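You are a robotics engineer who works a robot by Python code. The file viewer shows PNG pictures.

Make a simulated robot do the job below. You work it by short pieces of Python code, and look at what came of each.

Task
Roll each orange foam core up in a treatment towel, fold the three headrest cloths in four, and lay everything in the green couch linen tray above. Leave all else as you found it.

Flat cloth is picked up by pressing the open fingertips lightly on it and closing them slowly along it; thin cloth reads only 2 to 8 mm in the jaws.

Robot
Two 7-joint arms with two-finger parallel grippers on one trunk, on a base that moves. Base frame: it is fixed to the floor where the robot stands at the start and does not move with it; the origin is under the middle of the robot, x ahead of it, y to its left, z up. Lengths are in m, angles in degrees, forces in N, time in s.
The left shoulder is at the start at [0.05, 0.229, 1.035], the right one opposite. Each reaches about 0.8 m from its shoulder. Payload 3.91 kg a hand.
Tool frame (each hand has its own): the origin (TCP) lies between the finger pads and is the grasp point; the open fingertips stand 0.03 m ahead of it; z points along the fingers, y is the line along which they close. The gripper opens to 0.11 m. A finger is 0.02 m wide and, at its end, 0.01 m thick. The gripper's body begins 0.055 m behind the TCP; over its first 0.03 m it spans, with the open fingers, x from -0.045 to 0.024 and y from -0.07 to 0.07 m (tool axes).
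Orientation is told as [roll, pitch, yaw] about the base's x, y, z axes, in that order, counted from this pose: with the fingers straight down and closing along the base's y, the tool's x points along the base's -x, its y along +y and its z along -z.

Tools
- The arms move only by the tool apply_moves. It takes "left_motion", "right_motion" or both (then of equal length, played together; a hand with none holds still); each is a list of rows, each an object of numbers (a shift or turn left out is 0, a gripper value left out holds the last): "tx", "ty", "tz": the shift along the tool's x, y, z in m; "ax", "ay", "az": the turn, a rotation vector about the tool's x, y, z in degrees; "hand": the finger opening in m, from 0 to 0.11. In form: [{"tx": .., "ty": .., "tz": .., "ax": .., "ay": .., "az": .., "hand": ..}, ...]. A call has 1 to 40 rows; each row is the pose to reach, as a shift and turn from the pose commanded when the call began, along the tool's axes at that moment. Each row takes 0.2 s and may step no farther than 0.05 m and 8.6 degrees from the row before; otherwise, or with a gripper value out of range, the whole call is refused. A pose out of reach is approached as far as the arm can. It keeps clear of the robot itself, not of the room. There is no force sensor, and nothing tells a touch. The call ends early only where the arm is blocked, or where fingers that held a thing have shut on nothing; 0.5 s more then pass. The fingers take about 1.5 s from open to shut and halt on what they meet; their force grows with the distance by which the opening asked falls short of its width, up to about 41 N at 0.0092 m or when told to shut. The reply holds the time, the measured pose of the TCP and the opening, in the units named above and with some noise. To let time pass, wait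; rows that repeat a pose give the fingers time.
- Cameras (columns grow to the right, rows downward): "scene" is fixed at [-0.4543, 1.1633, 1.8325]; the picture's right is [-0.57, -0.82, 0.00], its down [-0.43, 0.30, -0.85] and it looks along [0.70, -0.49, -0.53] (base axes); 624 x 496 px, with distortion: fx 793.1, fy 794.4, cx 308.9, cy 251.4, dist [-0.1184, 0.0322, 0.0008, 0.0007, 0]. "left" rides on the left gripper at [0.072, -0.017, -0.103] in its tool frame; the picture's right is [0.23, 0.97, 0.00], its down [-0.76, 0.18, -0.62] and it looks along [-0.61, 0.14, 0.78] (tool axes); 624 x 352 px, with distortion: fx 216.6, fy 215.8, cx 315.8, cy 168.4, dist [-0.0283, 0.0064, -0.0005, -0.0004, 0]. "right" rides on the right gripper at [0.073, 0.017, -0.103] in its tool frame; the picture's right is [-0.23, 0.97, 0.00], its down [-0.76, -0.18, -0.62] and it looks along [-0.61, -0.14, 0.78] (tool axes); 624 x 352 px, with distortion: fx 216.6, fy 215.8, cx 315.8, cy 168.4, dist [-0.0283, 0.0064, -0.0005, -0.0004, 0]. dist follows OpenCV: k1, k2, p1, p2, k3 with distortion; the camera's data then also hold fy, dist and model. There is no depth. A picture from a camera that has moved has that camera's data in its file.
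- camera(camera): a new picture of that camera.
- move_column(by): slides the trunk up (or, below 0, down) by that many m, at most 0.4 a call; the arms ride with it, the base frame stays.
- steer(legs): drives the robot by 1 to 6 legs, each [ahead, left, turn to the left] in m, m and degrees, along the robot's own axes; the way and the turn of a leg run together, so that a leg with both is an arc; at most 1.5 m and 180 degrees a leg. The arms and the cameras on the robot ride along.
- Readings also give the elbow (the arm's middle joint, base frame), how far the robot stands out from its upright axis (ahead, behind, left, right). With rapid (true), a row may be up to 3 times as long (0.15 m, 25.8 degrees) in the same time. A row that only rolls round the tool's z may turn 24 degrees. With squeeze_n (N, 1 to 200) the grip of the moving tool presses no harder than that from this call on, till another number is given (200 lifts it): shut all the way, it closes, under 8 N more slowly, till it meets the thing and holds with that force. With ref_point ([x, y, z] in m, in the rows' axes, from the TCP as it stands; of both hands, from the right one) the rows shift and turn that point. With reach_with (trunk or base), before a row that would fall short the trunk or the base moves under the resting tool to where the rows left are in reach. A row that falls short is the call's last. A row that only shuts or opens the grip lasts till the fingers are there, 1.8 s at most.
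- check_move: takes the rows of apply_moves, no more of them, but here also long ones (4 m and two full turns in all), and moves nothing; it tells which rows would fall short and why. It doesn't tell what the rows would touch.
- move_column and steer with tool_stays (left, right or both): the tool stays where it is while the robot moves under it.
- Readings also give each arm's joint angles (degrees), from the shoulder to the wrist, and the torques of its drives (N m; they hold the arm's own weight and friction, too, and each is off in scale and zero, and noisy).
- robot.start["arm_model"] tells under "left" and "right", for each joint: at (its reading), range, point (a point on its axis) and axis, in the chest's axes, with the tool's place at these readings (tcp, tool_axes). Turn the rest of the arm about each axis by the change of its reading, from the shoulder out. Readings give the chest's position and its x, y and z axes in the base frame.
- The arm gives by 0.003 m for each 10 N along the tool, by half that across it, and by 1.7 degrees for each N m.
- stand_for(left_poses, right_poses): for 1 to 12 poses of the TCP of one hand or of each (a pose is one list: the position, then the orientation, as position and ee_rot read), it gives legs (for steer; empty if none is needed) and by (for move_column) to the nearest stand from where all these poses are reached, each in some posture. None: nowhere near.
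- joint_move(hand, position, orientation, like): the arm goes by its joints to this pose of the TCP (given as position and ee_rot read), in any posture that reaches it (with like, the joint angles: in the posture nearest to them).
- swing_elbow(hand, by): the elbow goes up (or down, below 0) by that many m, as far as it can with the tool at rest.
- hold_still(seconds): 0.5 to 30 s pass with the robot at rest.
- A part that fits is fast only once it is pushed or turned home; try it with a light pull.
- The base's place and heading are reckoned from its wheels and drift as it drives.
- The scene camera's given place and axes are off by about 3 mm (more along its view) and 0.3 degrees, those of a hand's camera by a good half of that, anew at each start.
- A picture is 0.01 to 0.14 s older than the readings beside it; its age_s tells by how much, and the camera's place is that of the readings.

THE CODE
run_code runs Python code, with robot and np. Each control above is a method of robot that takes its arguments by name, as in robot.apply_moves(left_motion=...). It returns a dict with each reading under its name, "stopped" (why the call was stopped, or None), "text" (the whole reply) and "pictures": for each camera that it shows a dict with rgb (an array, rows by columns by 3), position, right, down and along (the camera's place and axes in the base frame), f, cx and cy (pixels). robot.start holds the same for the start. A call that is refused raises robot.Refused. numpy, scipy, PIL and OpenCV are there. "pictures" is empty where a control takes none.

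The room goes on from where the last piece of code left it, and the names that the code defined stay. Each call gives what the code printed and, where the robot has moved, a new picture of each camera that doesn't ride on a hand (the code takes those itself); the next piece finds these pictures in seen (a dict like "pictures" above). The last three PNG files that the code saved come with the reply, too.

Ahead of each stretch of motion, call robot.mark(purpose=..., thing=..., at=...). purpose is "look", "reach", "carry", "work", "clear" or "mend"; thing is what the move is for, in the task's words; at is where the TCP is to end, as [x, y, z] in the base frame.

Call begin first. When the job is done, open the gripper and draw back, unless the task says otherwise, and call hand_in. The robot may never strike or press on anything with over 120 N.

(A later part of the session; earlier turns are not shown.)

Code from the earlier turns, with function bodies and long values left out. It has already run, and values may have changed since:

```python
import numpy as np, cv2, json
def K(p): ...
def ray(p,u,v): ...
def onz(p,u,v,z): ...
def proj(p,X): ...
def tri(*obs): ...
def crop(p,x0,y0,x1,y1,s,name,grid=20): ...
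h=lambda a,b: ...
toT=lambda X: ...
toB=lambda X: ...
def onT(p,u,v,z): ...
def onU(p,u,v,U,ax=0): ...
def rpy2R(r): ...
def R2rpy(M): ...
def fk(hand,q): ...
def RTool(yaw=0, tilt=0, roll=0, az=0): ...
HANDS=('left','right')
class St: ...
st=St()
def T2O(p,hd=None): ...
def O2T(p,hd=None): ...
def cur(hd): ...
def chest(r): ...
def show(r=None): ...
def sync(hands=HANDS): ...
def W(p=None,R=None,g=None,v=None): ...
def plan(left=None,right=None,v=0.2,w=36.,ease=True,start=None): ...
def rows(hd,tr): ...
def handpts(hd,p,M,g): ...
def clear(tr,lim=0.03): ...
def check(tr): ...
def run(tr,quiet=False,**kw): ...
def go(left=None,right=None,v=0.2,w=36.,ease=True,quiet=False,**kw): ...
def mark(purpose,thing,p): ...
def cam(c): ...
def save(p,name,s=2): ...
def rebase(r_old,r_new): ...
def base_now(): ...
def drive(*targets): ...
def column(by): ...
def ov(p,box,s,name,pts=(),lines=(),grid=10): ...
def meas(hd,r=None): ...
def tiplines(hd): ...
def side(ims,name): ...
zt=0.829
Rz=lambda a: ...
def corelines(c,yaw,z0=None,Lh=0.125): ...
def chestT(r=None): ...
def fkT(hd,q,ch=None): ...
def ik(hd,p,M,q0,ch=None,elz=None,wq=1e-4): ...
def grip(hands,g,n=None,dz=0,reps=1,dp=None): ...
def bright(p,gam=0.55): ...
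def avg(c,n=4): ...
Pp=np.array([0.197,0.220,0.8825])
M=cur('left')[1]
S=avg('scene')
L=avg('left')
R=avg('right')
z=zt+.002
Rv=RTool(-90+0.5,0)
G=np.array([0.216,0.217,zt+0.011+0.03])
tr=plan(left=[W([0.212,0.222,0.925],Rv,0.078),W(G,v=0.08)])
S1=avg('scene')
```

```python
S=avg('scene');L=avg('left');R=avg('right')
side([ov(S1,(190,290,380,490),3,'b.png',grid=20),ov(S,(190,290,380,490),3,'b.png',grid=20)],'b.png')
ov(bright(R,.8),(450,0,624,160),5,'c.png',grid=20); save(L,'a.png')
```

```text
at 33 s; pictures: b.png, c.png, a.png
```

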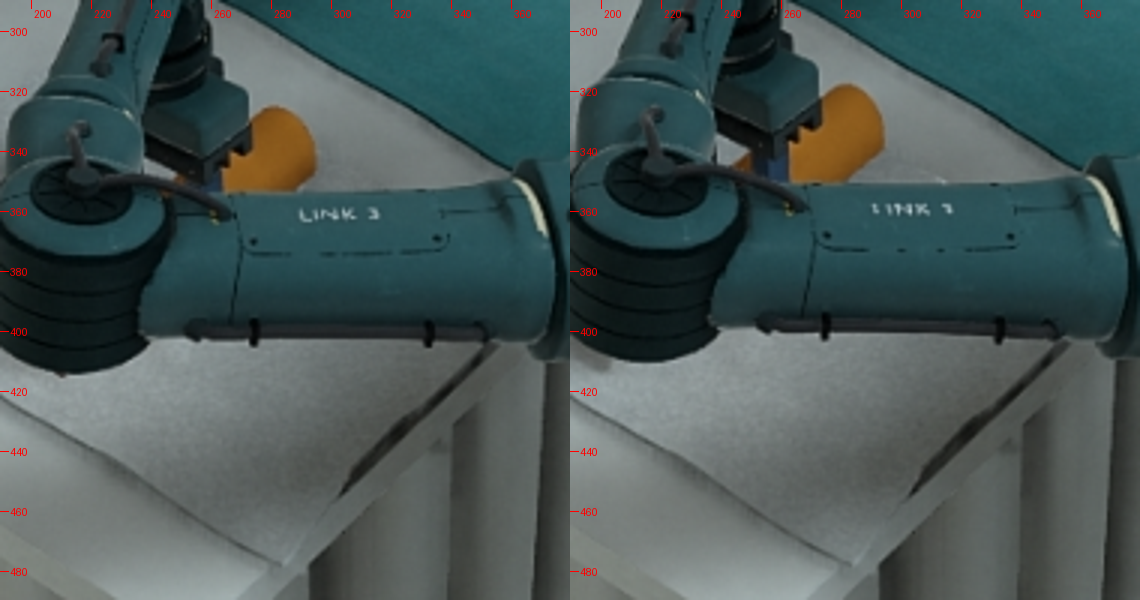

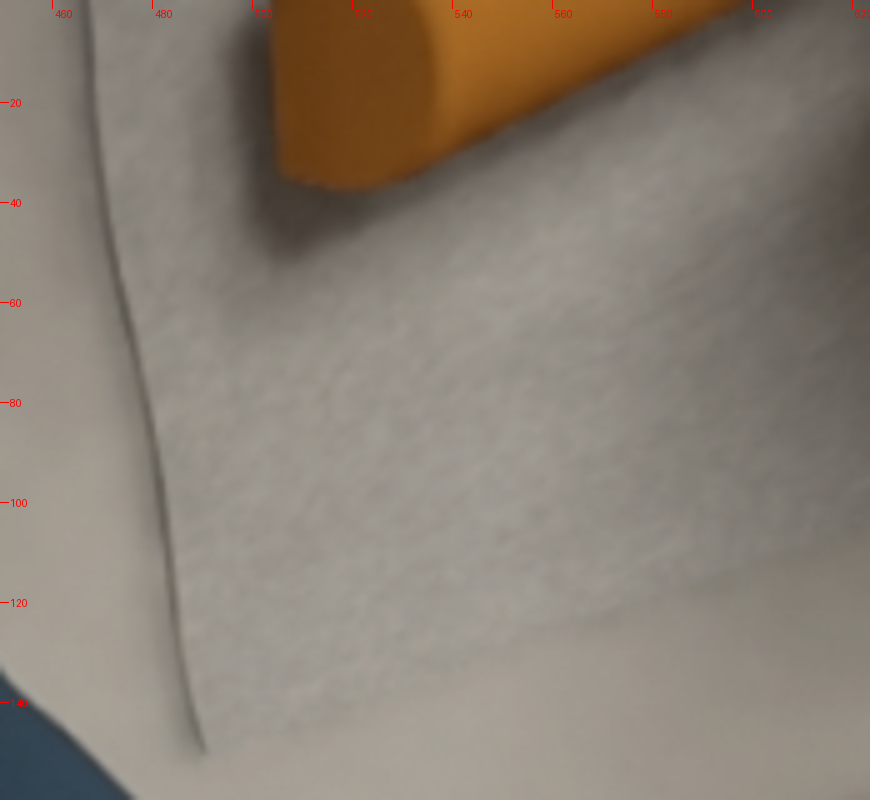

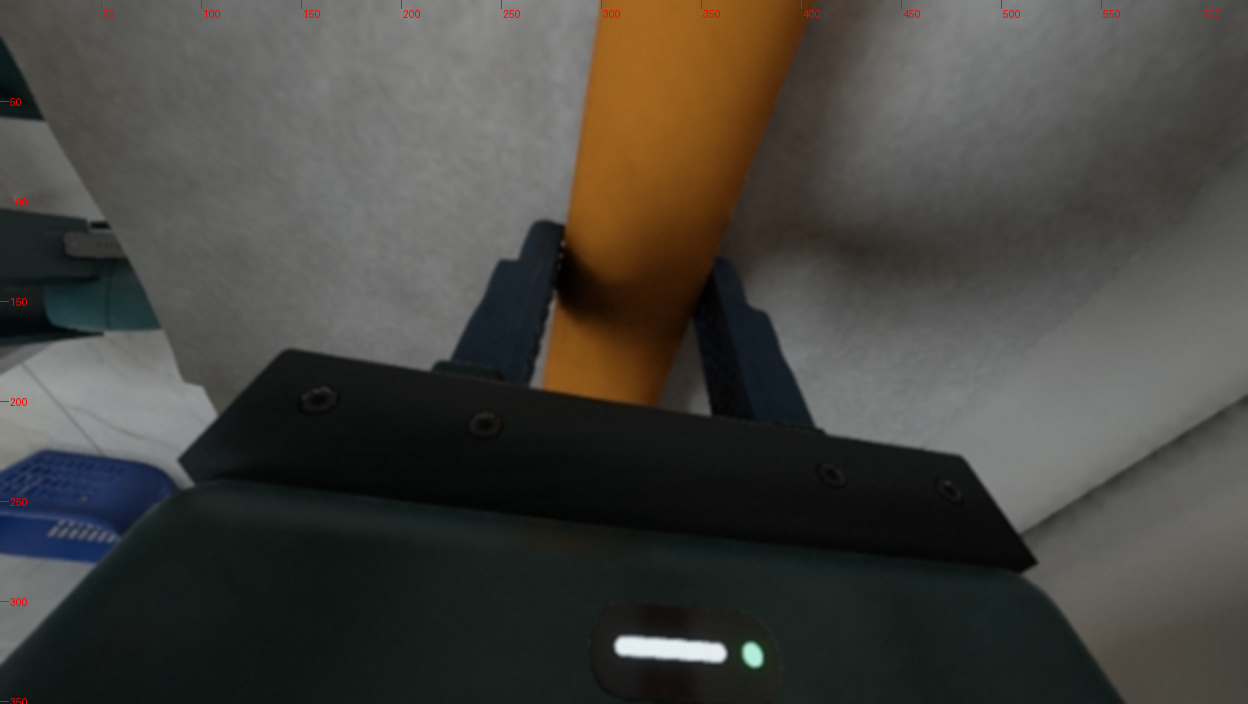

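```python
Pp=np.array([0.156,0.2215,0.8735])
mark('mend','orange foam core',Pp)
go(left=[W([0.165,0.221,0.886],Rv,v=0.12),W(Pp,v=0.05)])
R1=avg('right');S1=avg('scene')
run({'left':[(Pp,Rv,0.075)]})
R2=avg('right');S2=avg('scene')
side([ov(x,(90,290,380,490),2,'b.png',grid=20) for x in(S1,S2)],'b.png')
side([ov(bright(x,.8),(440,0,624,170),3,'c.png',grid=20) for x in(R1,R2)],'c.png')
```

```text
t 34.3 stopped None | chest T [-0.273  0.024  1.033] hdg -17.5 out [0.51, 0.3, 0.59, 0.31]
  left [0.1559 0.2219 0.8731] err mm [-0.1  0.4 -0.4] deg [0.  0.  0.2] w 0.0464 q [117, 77, -113, 126, 97, -89, -24] elb [0.01 0.49 1.07]
  right [ 0.1733 -0.1025  1.0032] err mm [-0.1 -0.1 -0.2] deg [ 0. -0.  0.] w 0.1102 q [111, 8, -90, 74, -71, 98, -112] elb [-0.02 -0.32  1.14]
t 35.0 stopped None | chest T [-0.273  0.024  1.033] hdg -17.5 out [0.51, 0.3, 0.59, 0.31]
  left [0.156  0.2218 0.873 ] err mm [ 0.   0.3 -0.5] deg [0.  0.  0.2] w 0.0745 q [117, 77, -113, 126, 97, -89, -24] elb [0.01 0.49 1.07]
  right [ 0.1733 -0.1025  1.0032] err mm [-0.1 -0.1 -0.2] deg [ 0. -0.  0.] w 0.1102 q [111, 8, -90, 74, -71, 98, -112] elb [-0.02 -0.32  1.14]
at 35 s; pictures: scene, b.png, c.png
```

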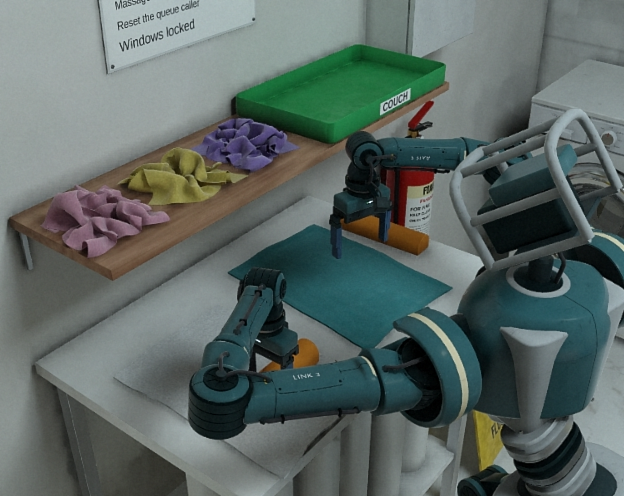

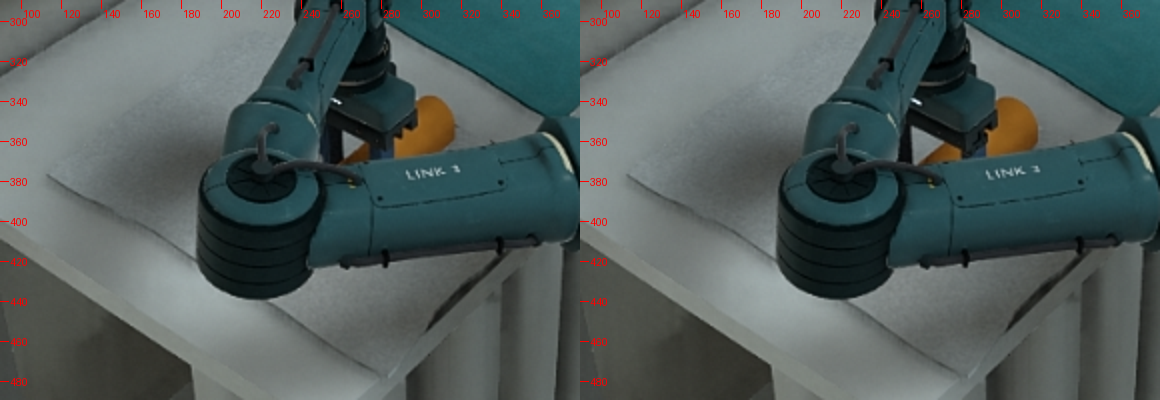

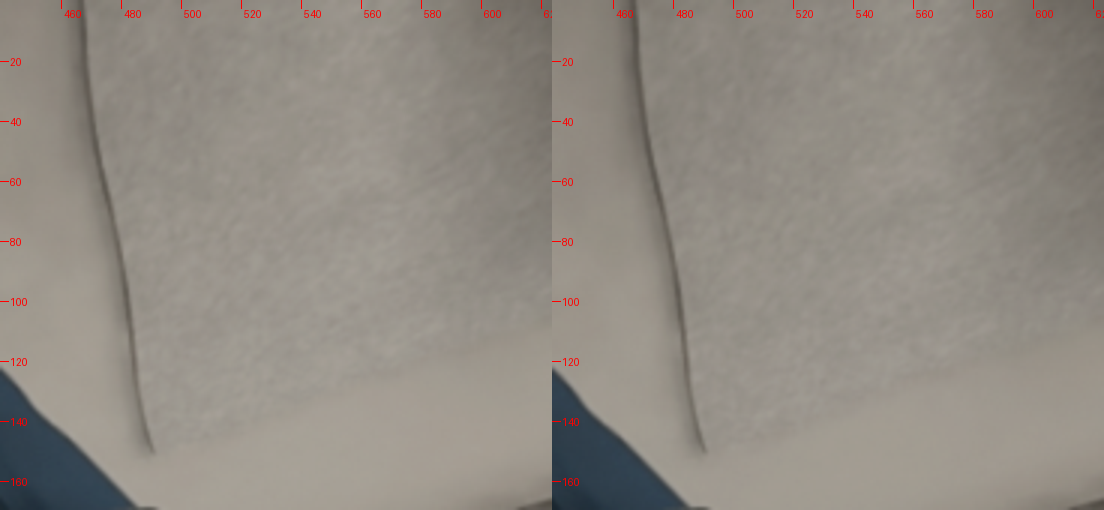

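```python
mark('clear','orange foam core',[0.14,0.20,0.95])
go(left=[W([0.156,0.2215,0.915],v=0.12),W([0.135,0.16,0.955],RTool(-90-17.5,0),0.045)],quiet=True)
mark('reach','treatment towel',[0.06,0.42,0.955])
drive((-0.32,0.22,0))
S=avg('scene');L=avg('left');R=avg('right')
save(L,'a.png');save(R,'b.png');save(S,'c.png')
```

```text
legs [[-0.077, 0.187, 17.471]] time_s: 39.3
t 39.3 stopped None | chest T [-0.32   0.22   1.032] hdg -0.2 out [0.51, 0.3, 0.56, 0.31]
  left [0.0294 0.4707 0.955 ] err mm [0.1 0.2 0. ] deg [-0.1 -0.1 -0.1] w 0.0446 q [125, 64, -107, 124, 111, -94, -31] elb [-0.14  0.72  1.12]
  right [0.1425 0.2333 1.0033] err mm [-0.1  0.  -0.1] deg [-0. -0.  0.] w 0.1102 q [111, 8, -90, 74, -71, 98, -112] elb [ 0.02 -0.03  1.14]
at 39 s; pictures: scene, a.png, b.png, c.png
```

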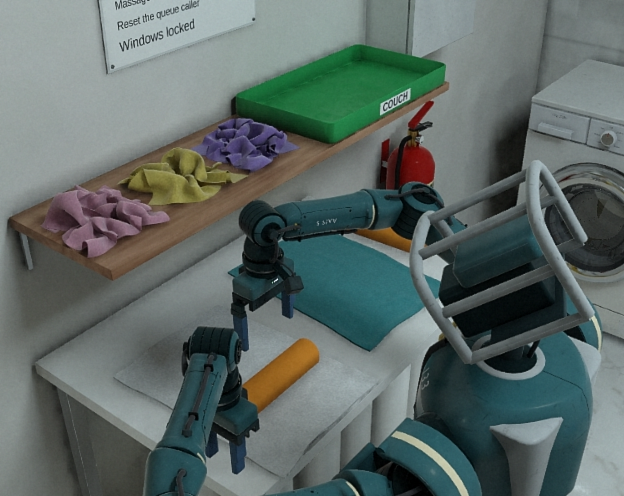

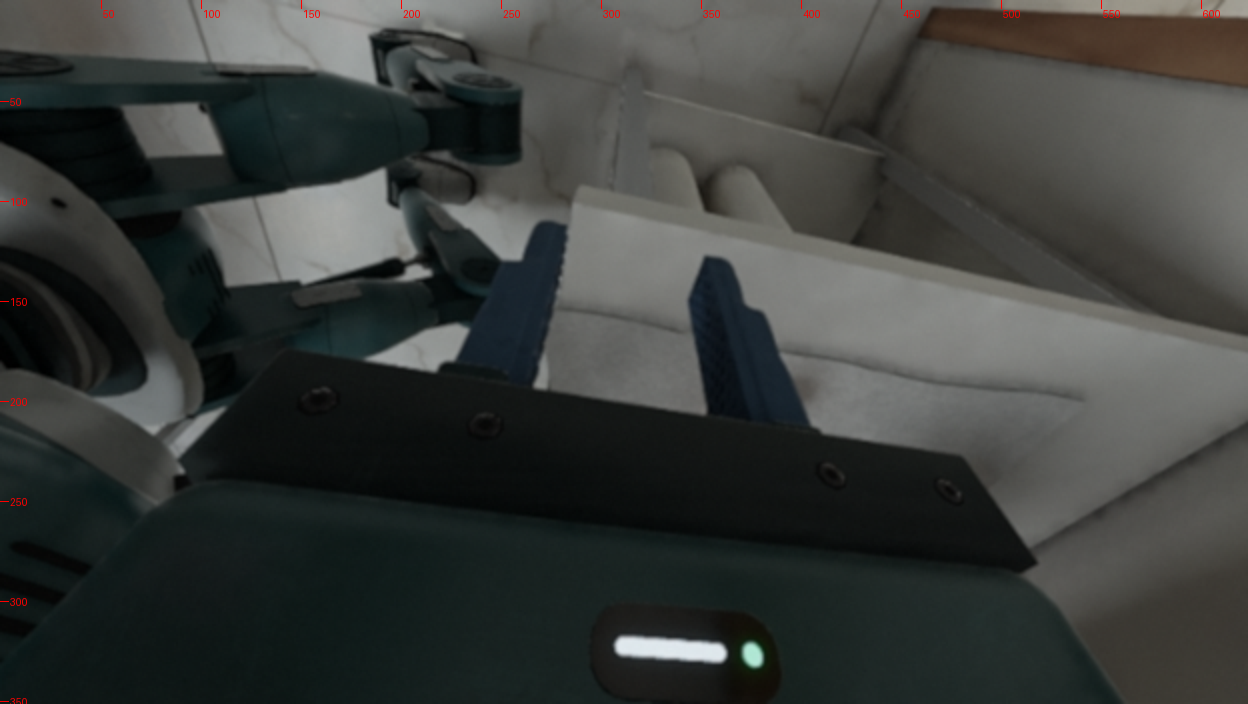

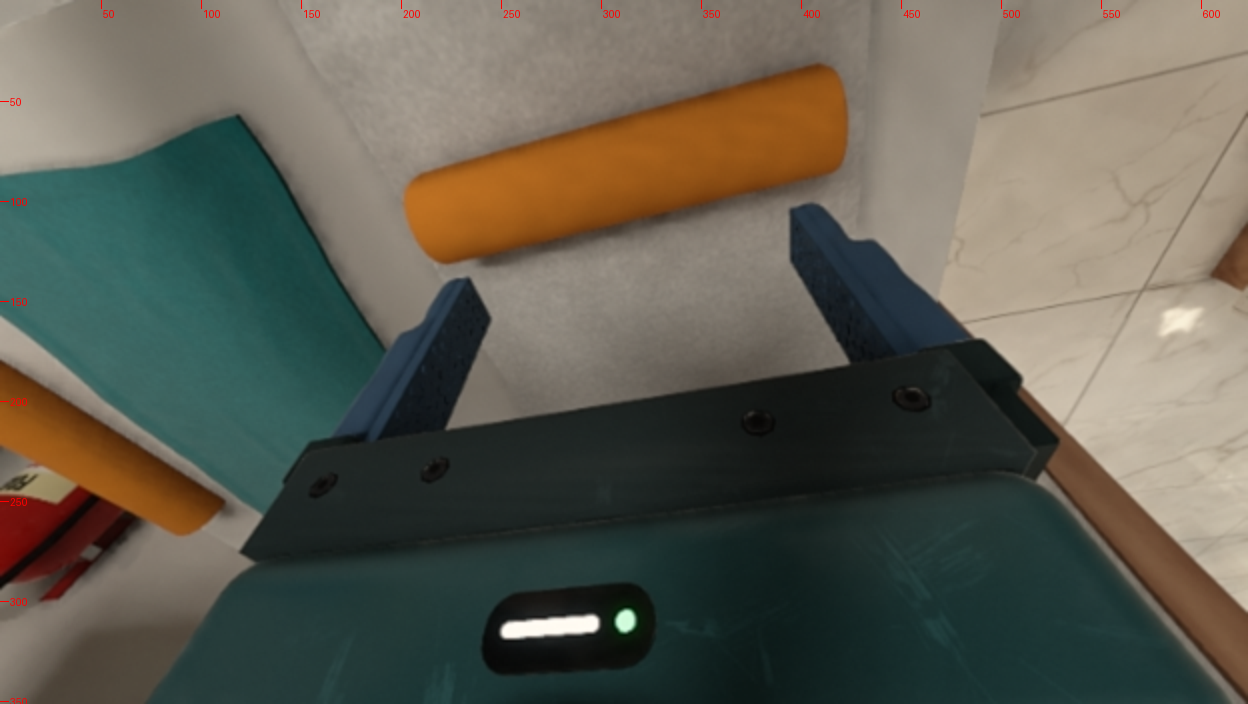

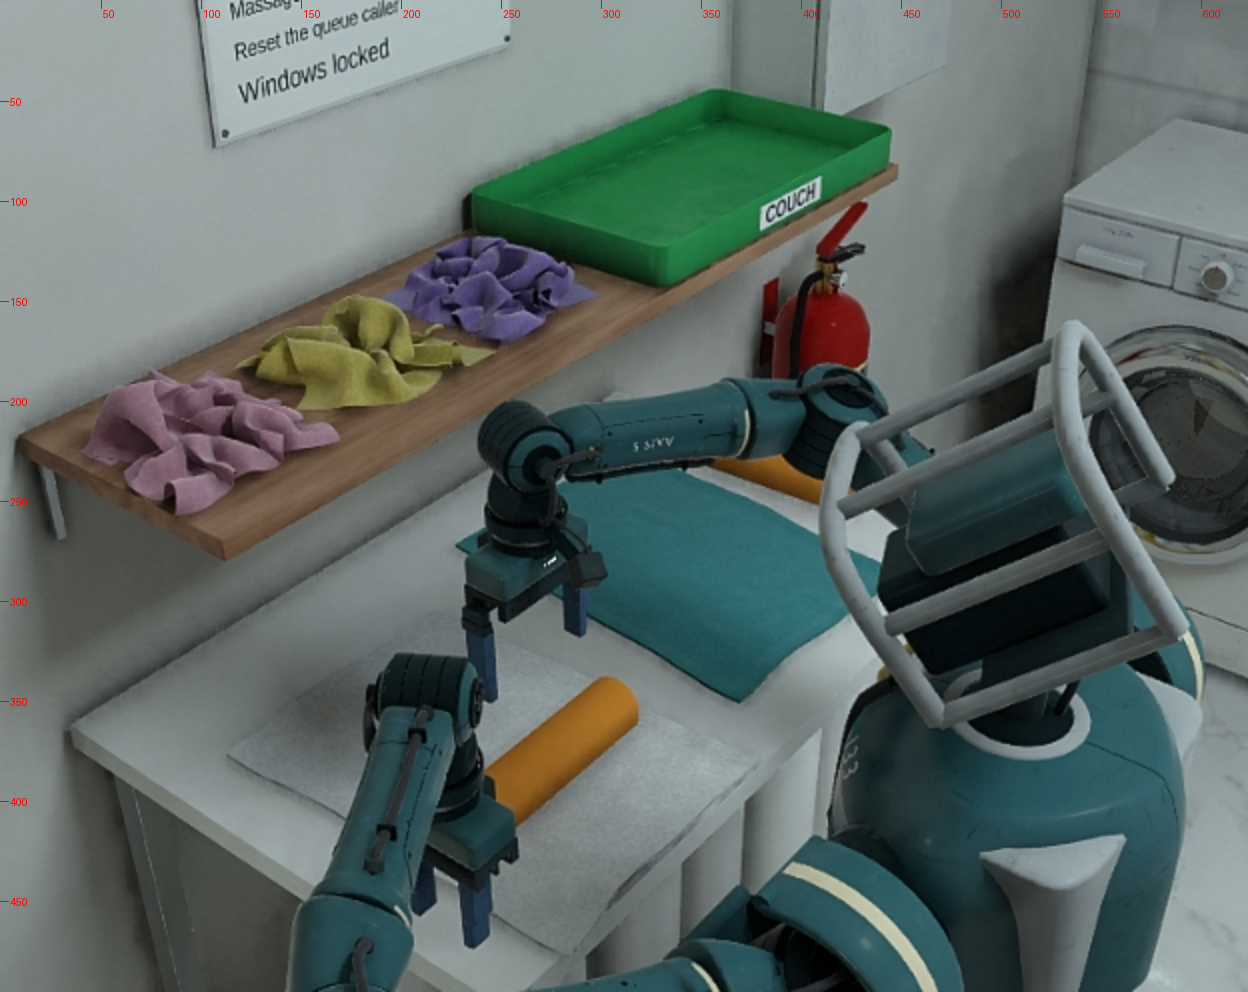

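```python
i1=ov(S,(195,425,260,485),8,'a.png',lines=tiplines('left')); i2=ov(S,(225,290,305,360),8,'a.png',lines=tiplines('right')); side([i1,i2],'a.png')
TAB=[[(0,-.443,zt),(0,.45,zt),(.57,.45,zt),(.57,-.443,zt),(0,-.443,zt)]]
z=zt+.002
print('L: nl corner',onz(L,*h(575,202),zt),'left edge',onz(L,*h(1248,352),zt),'back',onz(L,*h(1040,546),zt),onz(L,*h(1248,421),zt),'w fl',onz(L,*h(1084,400),z))
print('R: left edge',onz(R,*h(1002,0),zt),onz(R,*h(940,300),zt),'front',onz(R,*h(0,30),zt),'teal nl',onz(R,*h(238,115),z))
print('R core top',[onz(R,*h(*q),zt+0.02) for q in((405,205),(847,120))])
print('S: teal nl',onz(S,*h(740,702),z),'w nr',onz(S,*h(757,765),z),'w nl',onz(S,*h(565,955),z),'w fl',onz(S,*h(228,755),z))
ov(S,(220,330,400,496),6,'b.png',lines=TAB+corelines((0.156,0.2215),0.5,zt+.002),grid=20)
ov(R,(100,0,520,200),3,'c.png',lines=TAB+corelines((0.156,0.2215),0.5,zt+.002),grid=20);
```

```text
L: nl corner [0.0029 0.4499 0.829 ] left edge [0.494  0.4492 0.829 ] back [0.5868 0.1643 0.829 ] [0.5807 0.3898 0.829 ] w fl [0.4151 0.3823 0.831 ]
R: left edge [0.1148 0.4341 0.829 ] [0.3067 0.4398 0.829 ] front [ 0.0053 -0.0797  0.829 ] teal nl [0.0693 0.013  0.831 ]
R core top [array([0.1373, 0.0903, 0.849 ]), array([0.15  , 0.3518, 0.849 ])]
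S: teal nl [0.0652 0.0116 0.831 ] w nr [-0.0007  0.0805  0.831 ] w nl [-0.0058  0.3755  0.831 ] w fl [0.4089 0.3805 0.831 ]
at 39 s; pictures: a.png, b.png, c.png
```

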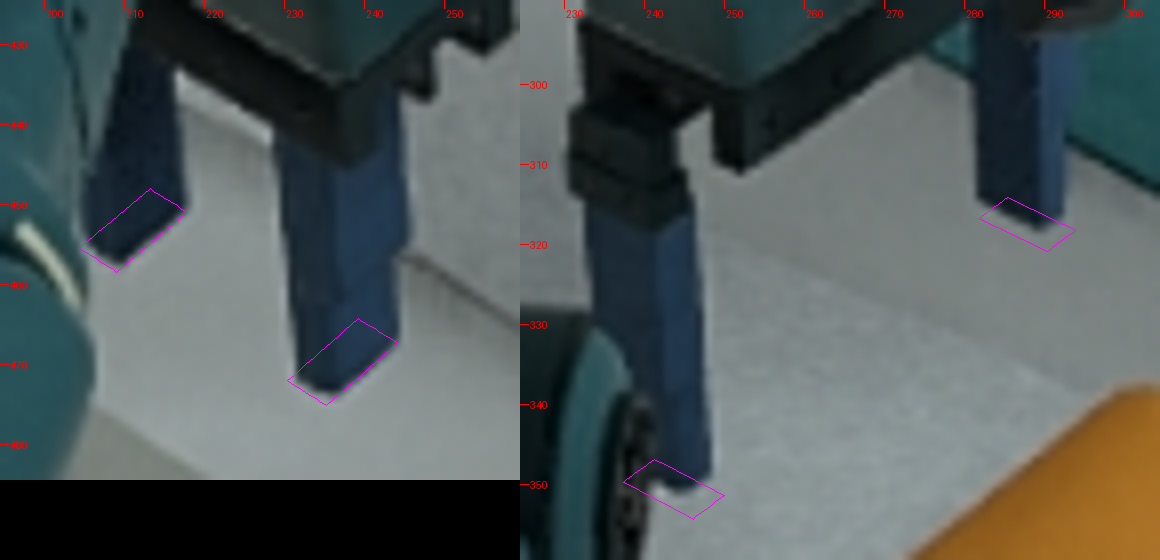

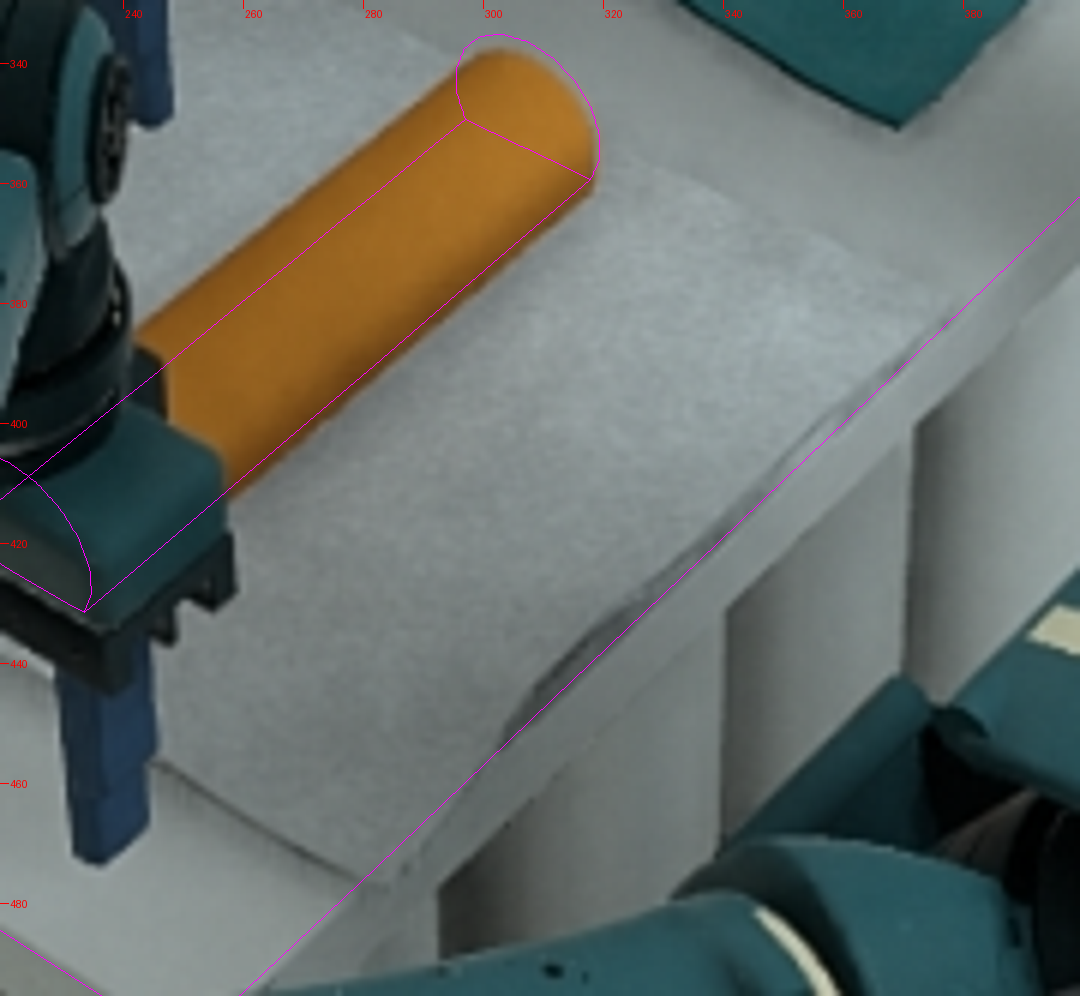

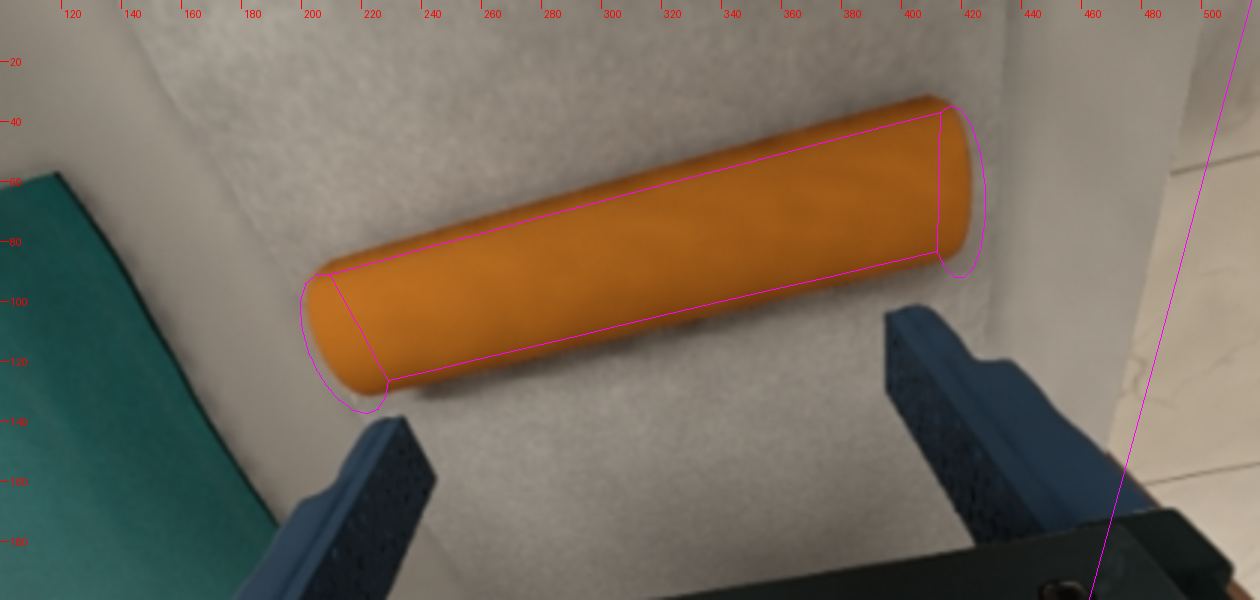

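```python
st.off['right']=np.array([-0.004,0.001,0.002]); st.off['left']=np.array([0,0,0.0005])
Rl=RTool(-90,0);Rr=RTool(-90,0)
zh=zt+0.002+0.03+0.010
pl=np.array([0.022,0.353,zh]);pr=np.array([0.024,0.098,zh])
tr=plan(left=[W(pl+[0,0.02,0.04],Rl,0.032),W(pl,v=0.1)],right=[W(pr+[0.01,0.012,0.04],Rr,0.032),W(pr,v=0.1)],w=41)
check(tr)
mark('reach','treatment towel',pl)
run(tr)
S=avg('scene');L=avg('left');R=avg('right')
ov(L,(100,0,520,230),3,'a.png',lines=TAB,grid=20);ov(R,(100,0,520,230),3,'b.png',lines=TAB,grid=20);
```

```text
rows 15 clear {('left', 'tip', 'table'): (0.012, 14), ('right', 'tip', 'table'): (0.012, 14)}
every row is in reach
t 42.7 stopped None | chest T [-0.32   0.22   1.032] hdg -0.2 out [0.4, 0.3, 0.49, 0.48]
  left [0.0214 0.3535 0.8711] err mm [-0.6  0.5  0.1] deg [ 0.1 -0.2 -0.2] w 0.0335 q [114, 42, -109, 127, 102, -77, -9] elb [-0.04  0.64  1.12]
  right [0.0235 0.0978 0.8707] err mm [-0.5 -0.2 -0.3] deg [ 0.2 -0.1 -0.1] w 0.0324 q [112, 39, -108, 125, -78, 77, -8] elb [-0.03 -0.19  1.12]
at 43 s; pictures: scene, a.png, b.png
```

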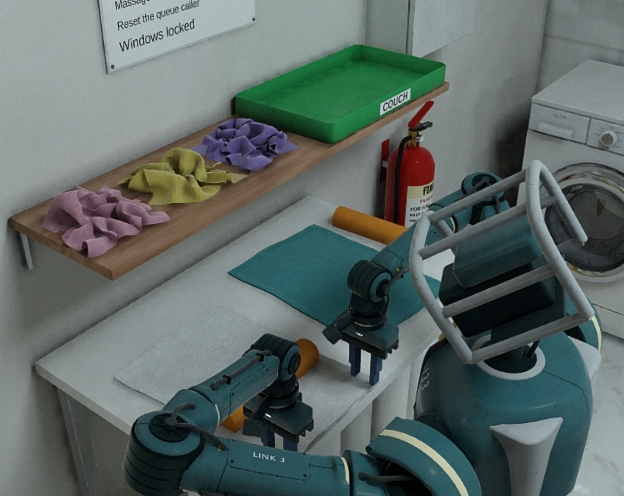

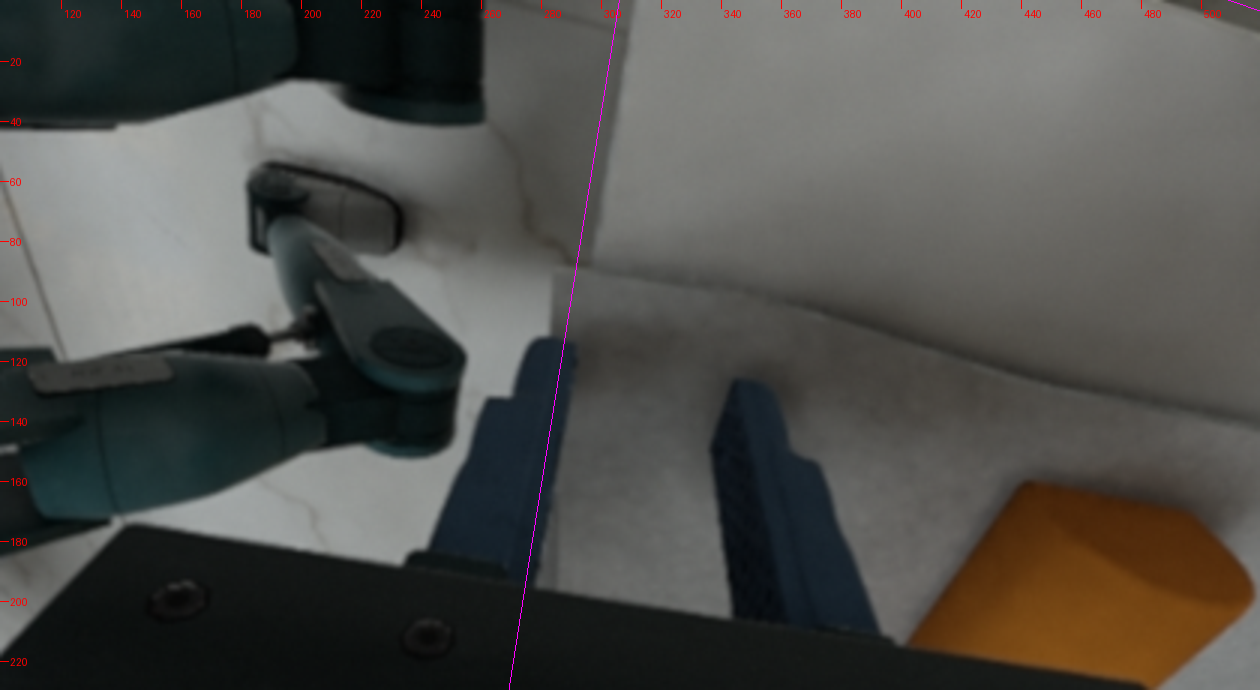

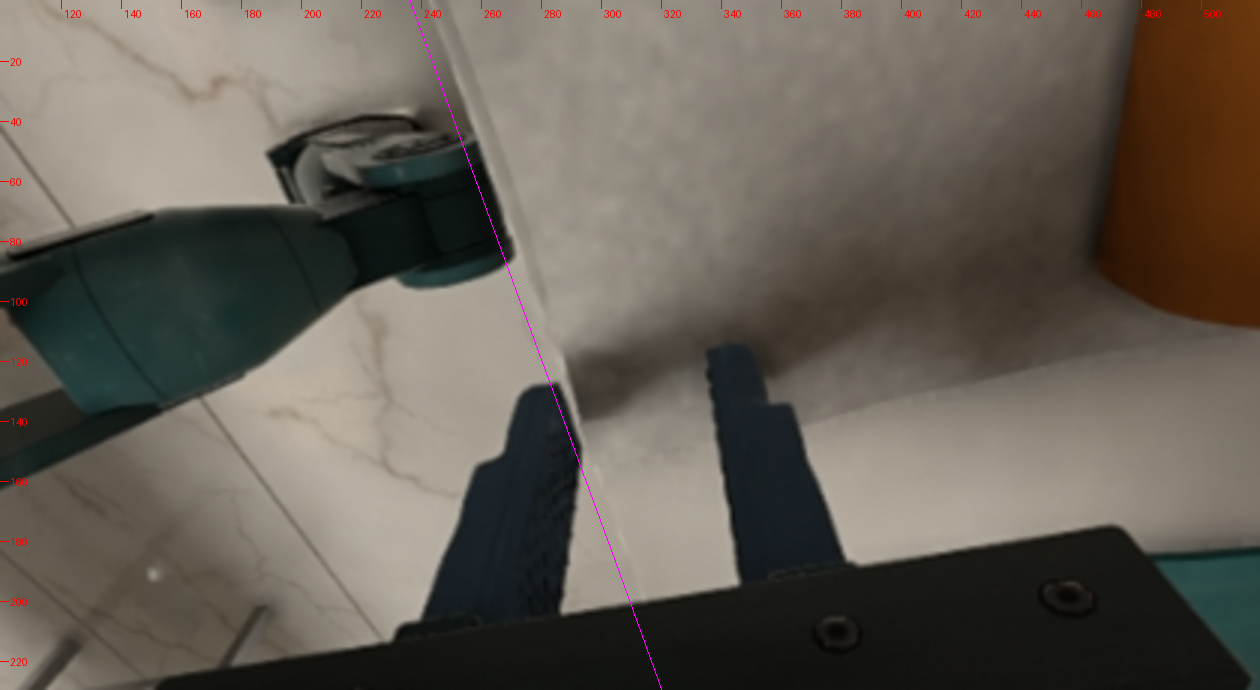

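```python
def tq(): print({hd:st.r[hd+'_joint torques'] for hd in HANDS})
tq()
pl=np.array([0.027,0.353,0.8595]);pr=np.array([0.028,0.098,0.8595])
go(left=[W(pl,v=0.025)],right=[W(pr,v=0.025)]);tq()
L=avg('left');R=avg('right')
side([ov(L,(230,60,420,200),3,'a.png',grid=20),ov(R,(230,60,420,200),3,'a.png',grid=20)],'a.png')
```

```text
{'left': [11.01, -1.38, 5.05, -1.79, -0.17, 0.01, -0.1], 'right': [11.1, -0.55, 5.35, -0.09, 0.08, -0.05, -0.15]}
t 44.0 stopped None | chest T [-0.32   0.22   1.033] hdg -0.2 out [0.41, 0.3, 0.49, 0.48]
  left [0.0268 0.3529 0.8602] err mm [-0.2 -0.1  0.7] deg [ 0.1 -0.1 -0.2] w 0.0306 q [113, 41, -111, 126, 100, -76, -9] elb [-0.04  0.64  1.12]
  right [0.0279 0.0979 0.8596] err mm [-0.1 -0.1  0.1] deg [ 0.1 -0.1 -0.1] w 0.0324 q [110, 39, -109, 124, -80, 76, -8] elb [-0.03 -0.19  1.11]
{'left': [10.85, -1.39, 5.15, -1.33, -0.12, -0.03, -0.06], 'right': [11.18, -0.32, 5.31, -0.06, 0.03, -0.08, -0.13]}
at 44 s; pictures: scene, a.png
```

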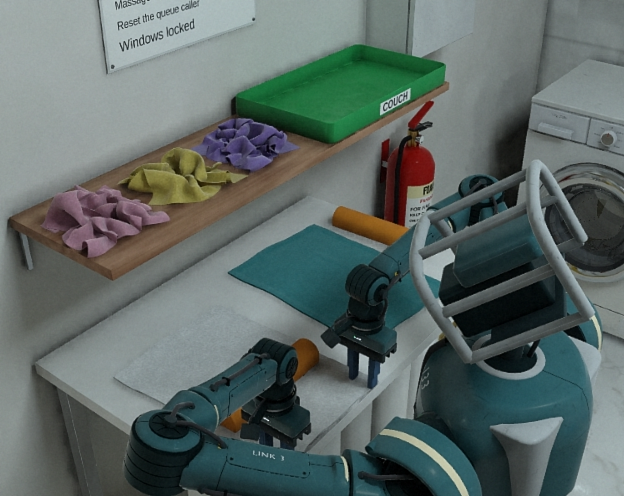

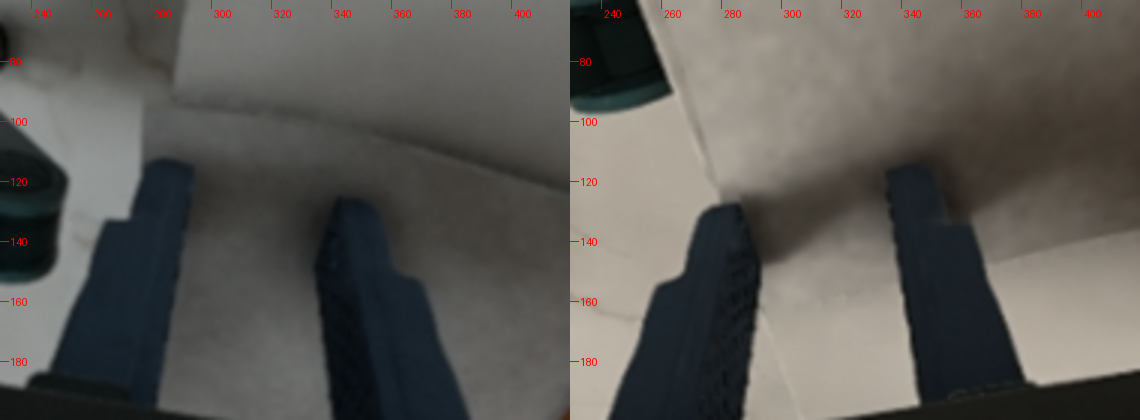

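```python
pl[2]=pr[2]=0.8565
go(left=[W(pl,v=0.025)],right=[W(pr,v=0.025)]);tq()
L=avg('left');R=avg('right')
side([ov(L,(230,60,420,200),3,'a.png',grid=20),ov(R,(230,60,420,200),3,'a.png',grid=20)],'a.png')
```

```text
t 44.5 stopped None | chest T [-0.32   0.22   1.033] hdg -0.2 out [0.41, 0.3, 0.49, 0.48]
  left [0.0268 0.3529 0.8585] err mm [-0.2 -0.1  2. ] deg [ 0.1 -0.2 -0.2] w 0.0306 q [113, 41, -111, 126, 100, -75, -9] elb [-0.04  0.64  1.12]
  right [0.0277 0.0979 0.8576] err mm [-0.3 -0.1  1.1] deg [ 0.2 -0.2 -0.1] w 0.0324 q [110, 39, -109, 124, -81, 76, -8] elb [-0.03 -0.19  1.11]
{'left': [9.98, -2.28, 4.22, -1.14, -0.2, 0.16, -0.03], 'right': [10.12, -1.37, 4.61, -0.06, -0.09, -0.19, -0.09]}
at 44 s; pictures: scene, a.png
```

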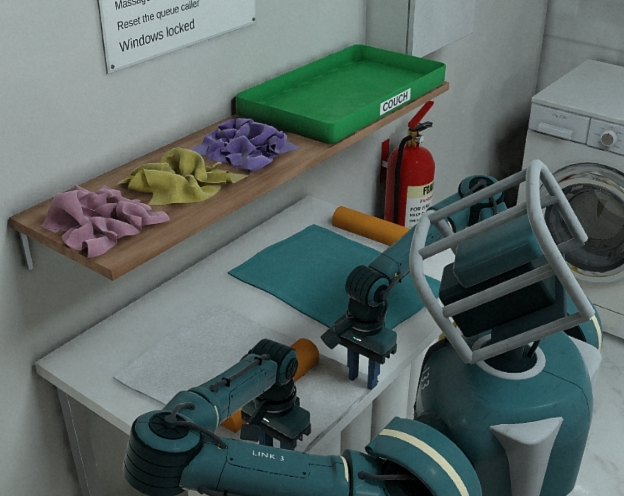

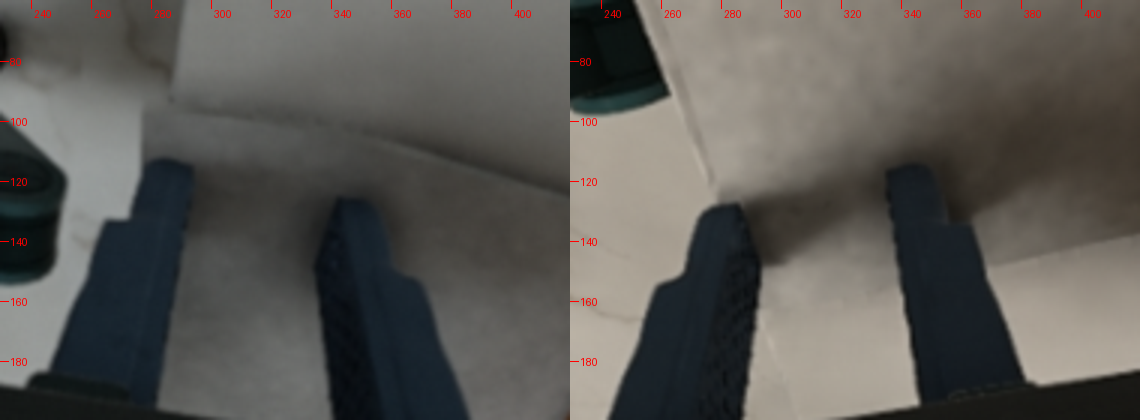

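```python
def pinch(sh,n=20,step=0.005):
    # sh: hand -> shift of the TCP while closing
    g0={hd:cur(hd)[2] for hd in sh}; N=int(np.ceil(max(g0.values())/step)); tr={}
    for hd,d in sh.items():
        p,M,_=cur(hd); tr[hd]=[(p+np.array(d)*(i+1)/N,M,g0[hd]*(1-(i+1)/N)) for i in range(N)]
        tr[hd]+=[tr[hd][-1]]
    return run(tr,squeeze_n=n)
mark('work','treatment towel',pl+[0.01,0,0])
pinch({'left':[0.011,0,0],'right':[0.011,0,0]});tq()
S=avg('scene');L=avg('left');R=avg('right')
side([ov(L,(230,60,420,200),3,'a.png',grid=20),ov(R,(230,60,420,200),3,'a.png',grid=20)],'a.png')
ov(S,(240,320,400,480),5,'b.png',grid=20);
```

```text
t 46.7 stopped None | chest T [-0.321  0.22   1.033] hdg -0.2 out [0.42, 0.3, 0.48, 0.47]
  left [0.0367 0.353  0.8583] err mm [-1.3 -0.   1.8] deg [ 0.1 -0.1 -0.3] w 0.004 q [112, 41, -111, 124, 100, -76, -11] elb [-0.04  0.64  1.12]
  right [0.0383 0.0979 0.8586] err mm [-0.7 -0.1  2.1] deg [-0.1 -0.1  0.2] w 0.0043 q [110, 38, -109, 122, -80, 77, -10] elb [-0.03 -0.19  1.11]
{'left': [10.38, -1.34, 3.97, -1.65, -0.41, -0.14, -0.06], 'right': [9.51, -0.07, 3.78, -0.3, -0.16, -0.04, -0.17]}
at 47 s; pictures: scene, a.png, b.png
```

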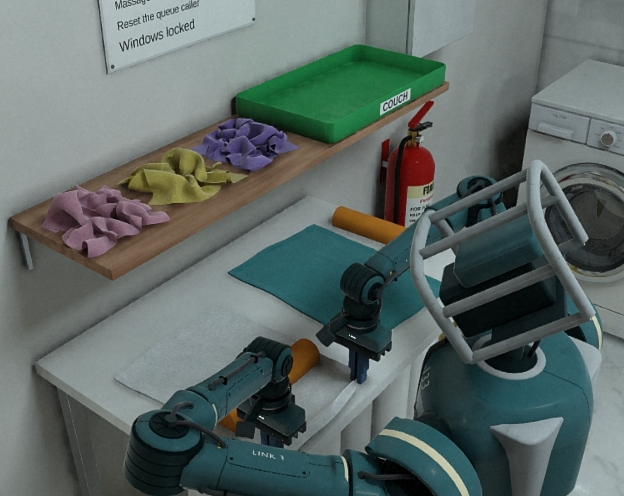

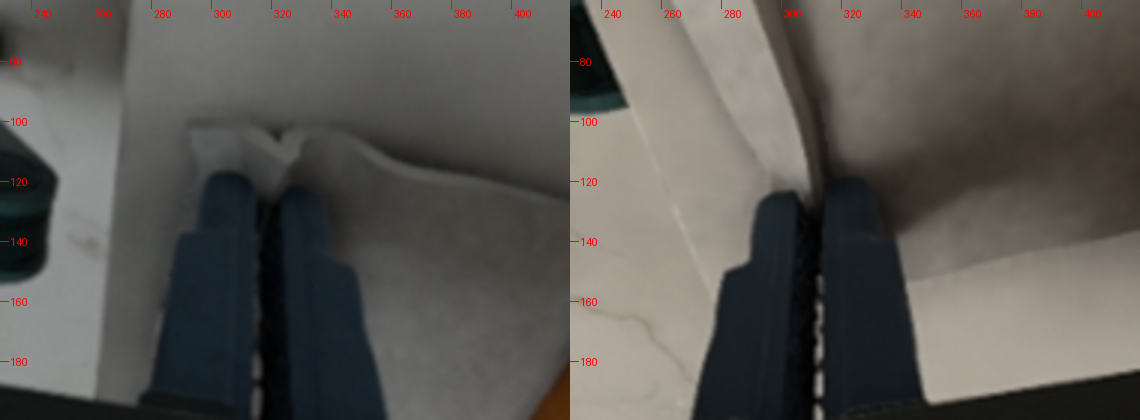

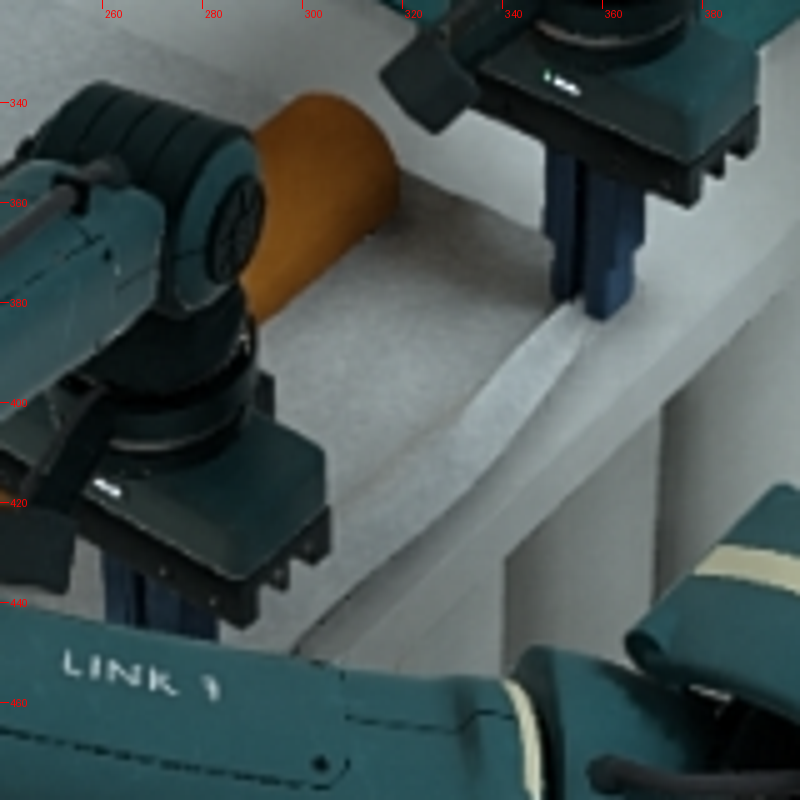

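```python
def TW(tip,M,g=None,v=None): return W(np.array(tip,float)-0.03*M[:,2],M,g,v)
def tip(hd): p,M,g=cur(hd); return p+0.03*M[:,2]
path=[(0.046,0.030,0),(0.075,0.065,-3),(0.125,0.084,-8),(0.168,0.069,-16),(0.187,0.048,-25)]
tr=plan(left=[TW([u,0.353,zt+hh],RTool(-90,a)) for u,hh,a in path],right=[TW([u,0.098,zt+hh],RTool(-90,a)) for u,hh,a in path],v=0.085)
check(tr)
```

```text
rows 14 clear {('left', 'tip', 'table'): (0.0063, 0), ('left', 'wrist', 'shelf'): (0.0097, 12), ('right', 'tip', 'table'): (0.0063, 0), ('right', 'wrist', 'shelf'): (0.0097, 12)}
every row is in reach
at 47 s; pictures: scene
```

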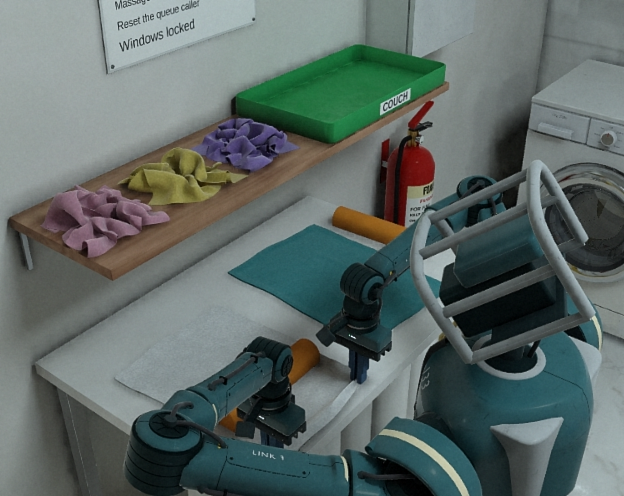

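```python
path=[(0.046,0.030,0),(0.075,0.065,-2),(0.125,0.084,-5),(0.168,0.069,-10),(0.187,0.048,-18)]
tr=plan(left=[TW([u,0.353,zt+hh],RTool(-90,a)) for u,hh,a in path],right=[TW([u,0.098,zt+hh],RTool(-90,a)) for u,hh,a in path],v=0.085)
print(clear(tr))
mark('work','treatment towel',tr['left'][-1][0])
run(tr)
S=avg('scene');L=avg('left');R=avg('right')
ov(L,(100,0,520,230),3,'a.png',grid=20);ov(R,(100,0,520,230),3,'b.png',grid=20)
ov(S,(150,290,400,480),5,'c.png',grid=20);
```

```text
{('left', 'tip', 'table'): (0.0062, 0), ('left', 'wrist', 'shelf'): (0.0086, 13), ('right', 'tip', 'table'): (0.0062, 0), ('right', 'wrist', 'shelf'): (0.0086, 13)}
t 50.7 stopped None | chest T [-0.32   0.22   1.033] hdg -0.2 out [0.64, 0.3, 0.4, 0.38]
  left [0.1954 0.3533 0.9068] err mm [-0.9  0.3  1.3] deg [-0.3 -0.4 -0.3] w 0.004 q [104, 21, -106, 66, 119, -99, -47] elb [0.02 0.54 1.1 ]
  right [0.1963 0.0976 0.9061] err mm [ 0.1 -0.4  0.6] deg [ 0.1 -0.4 -0. ] w 0.004 q [103, 18, -104, 63, -63, 100, -47] elb [ 0.02 -0.09  1.1 ]
at 51 s; pictures: scene, a.png, b.png, c.png
```

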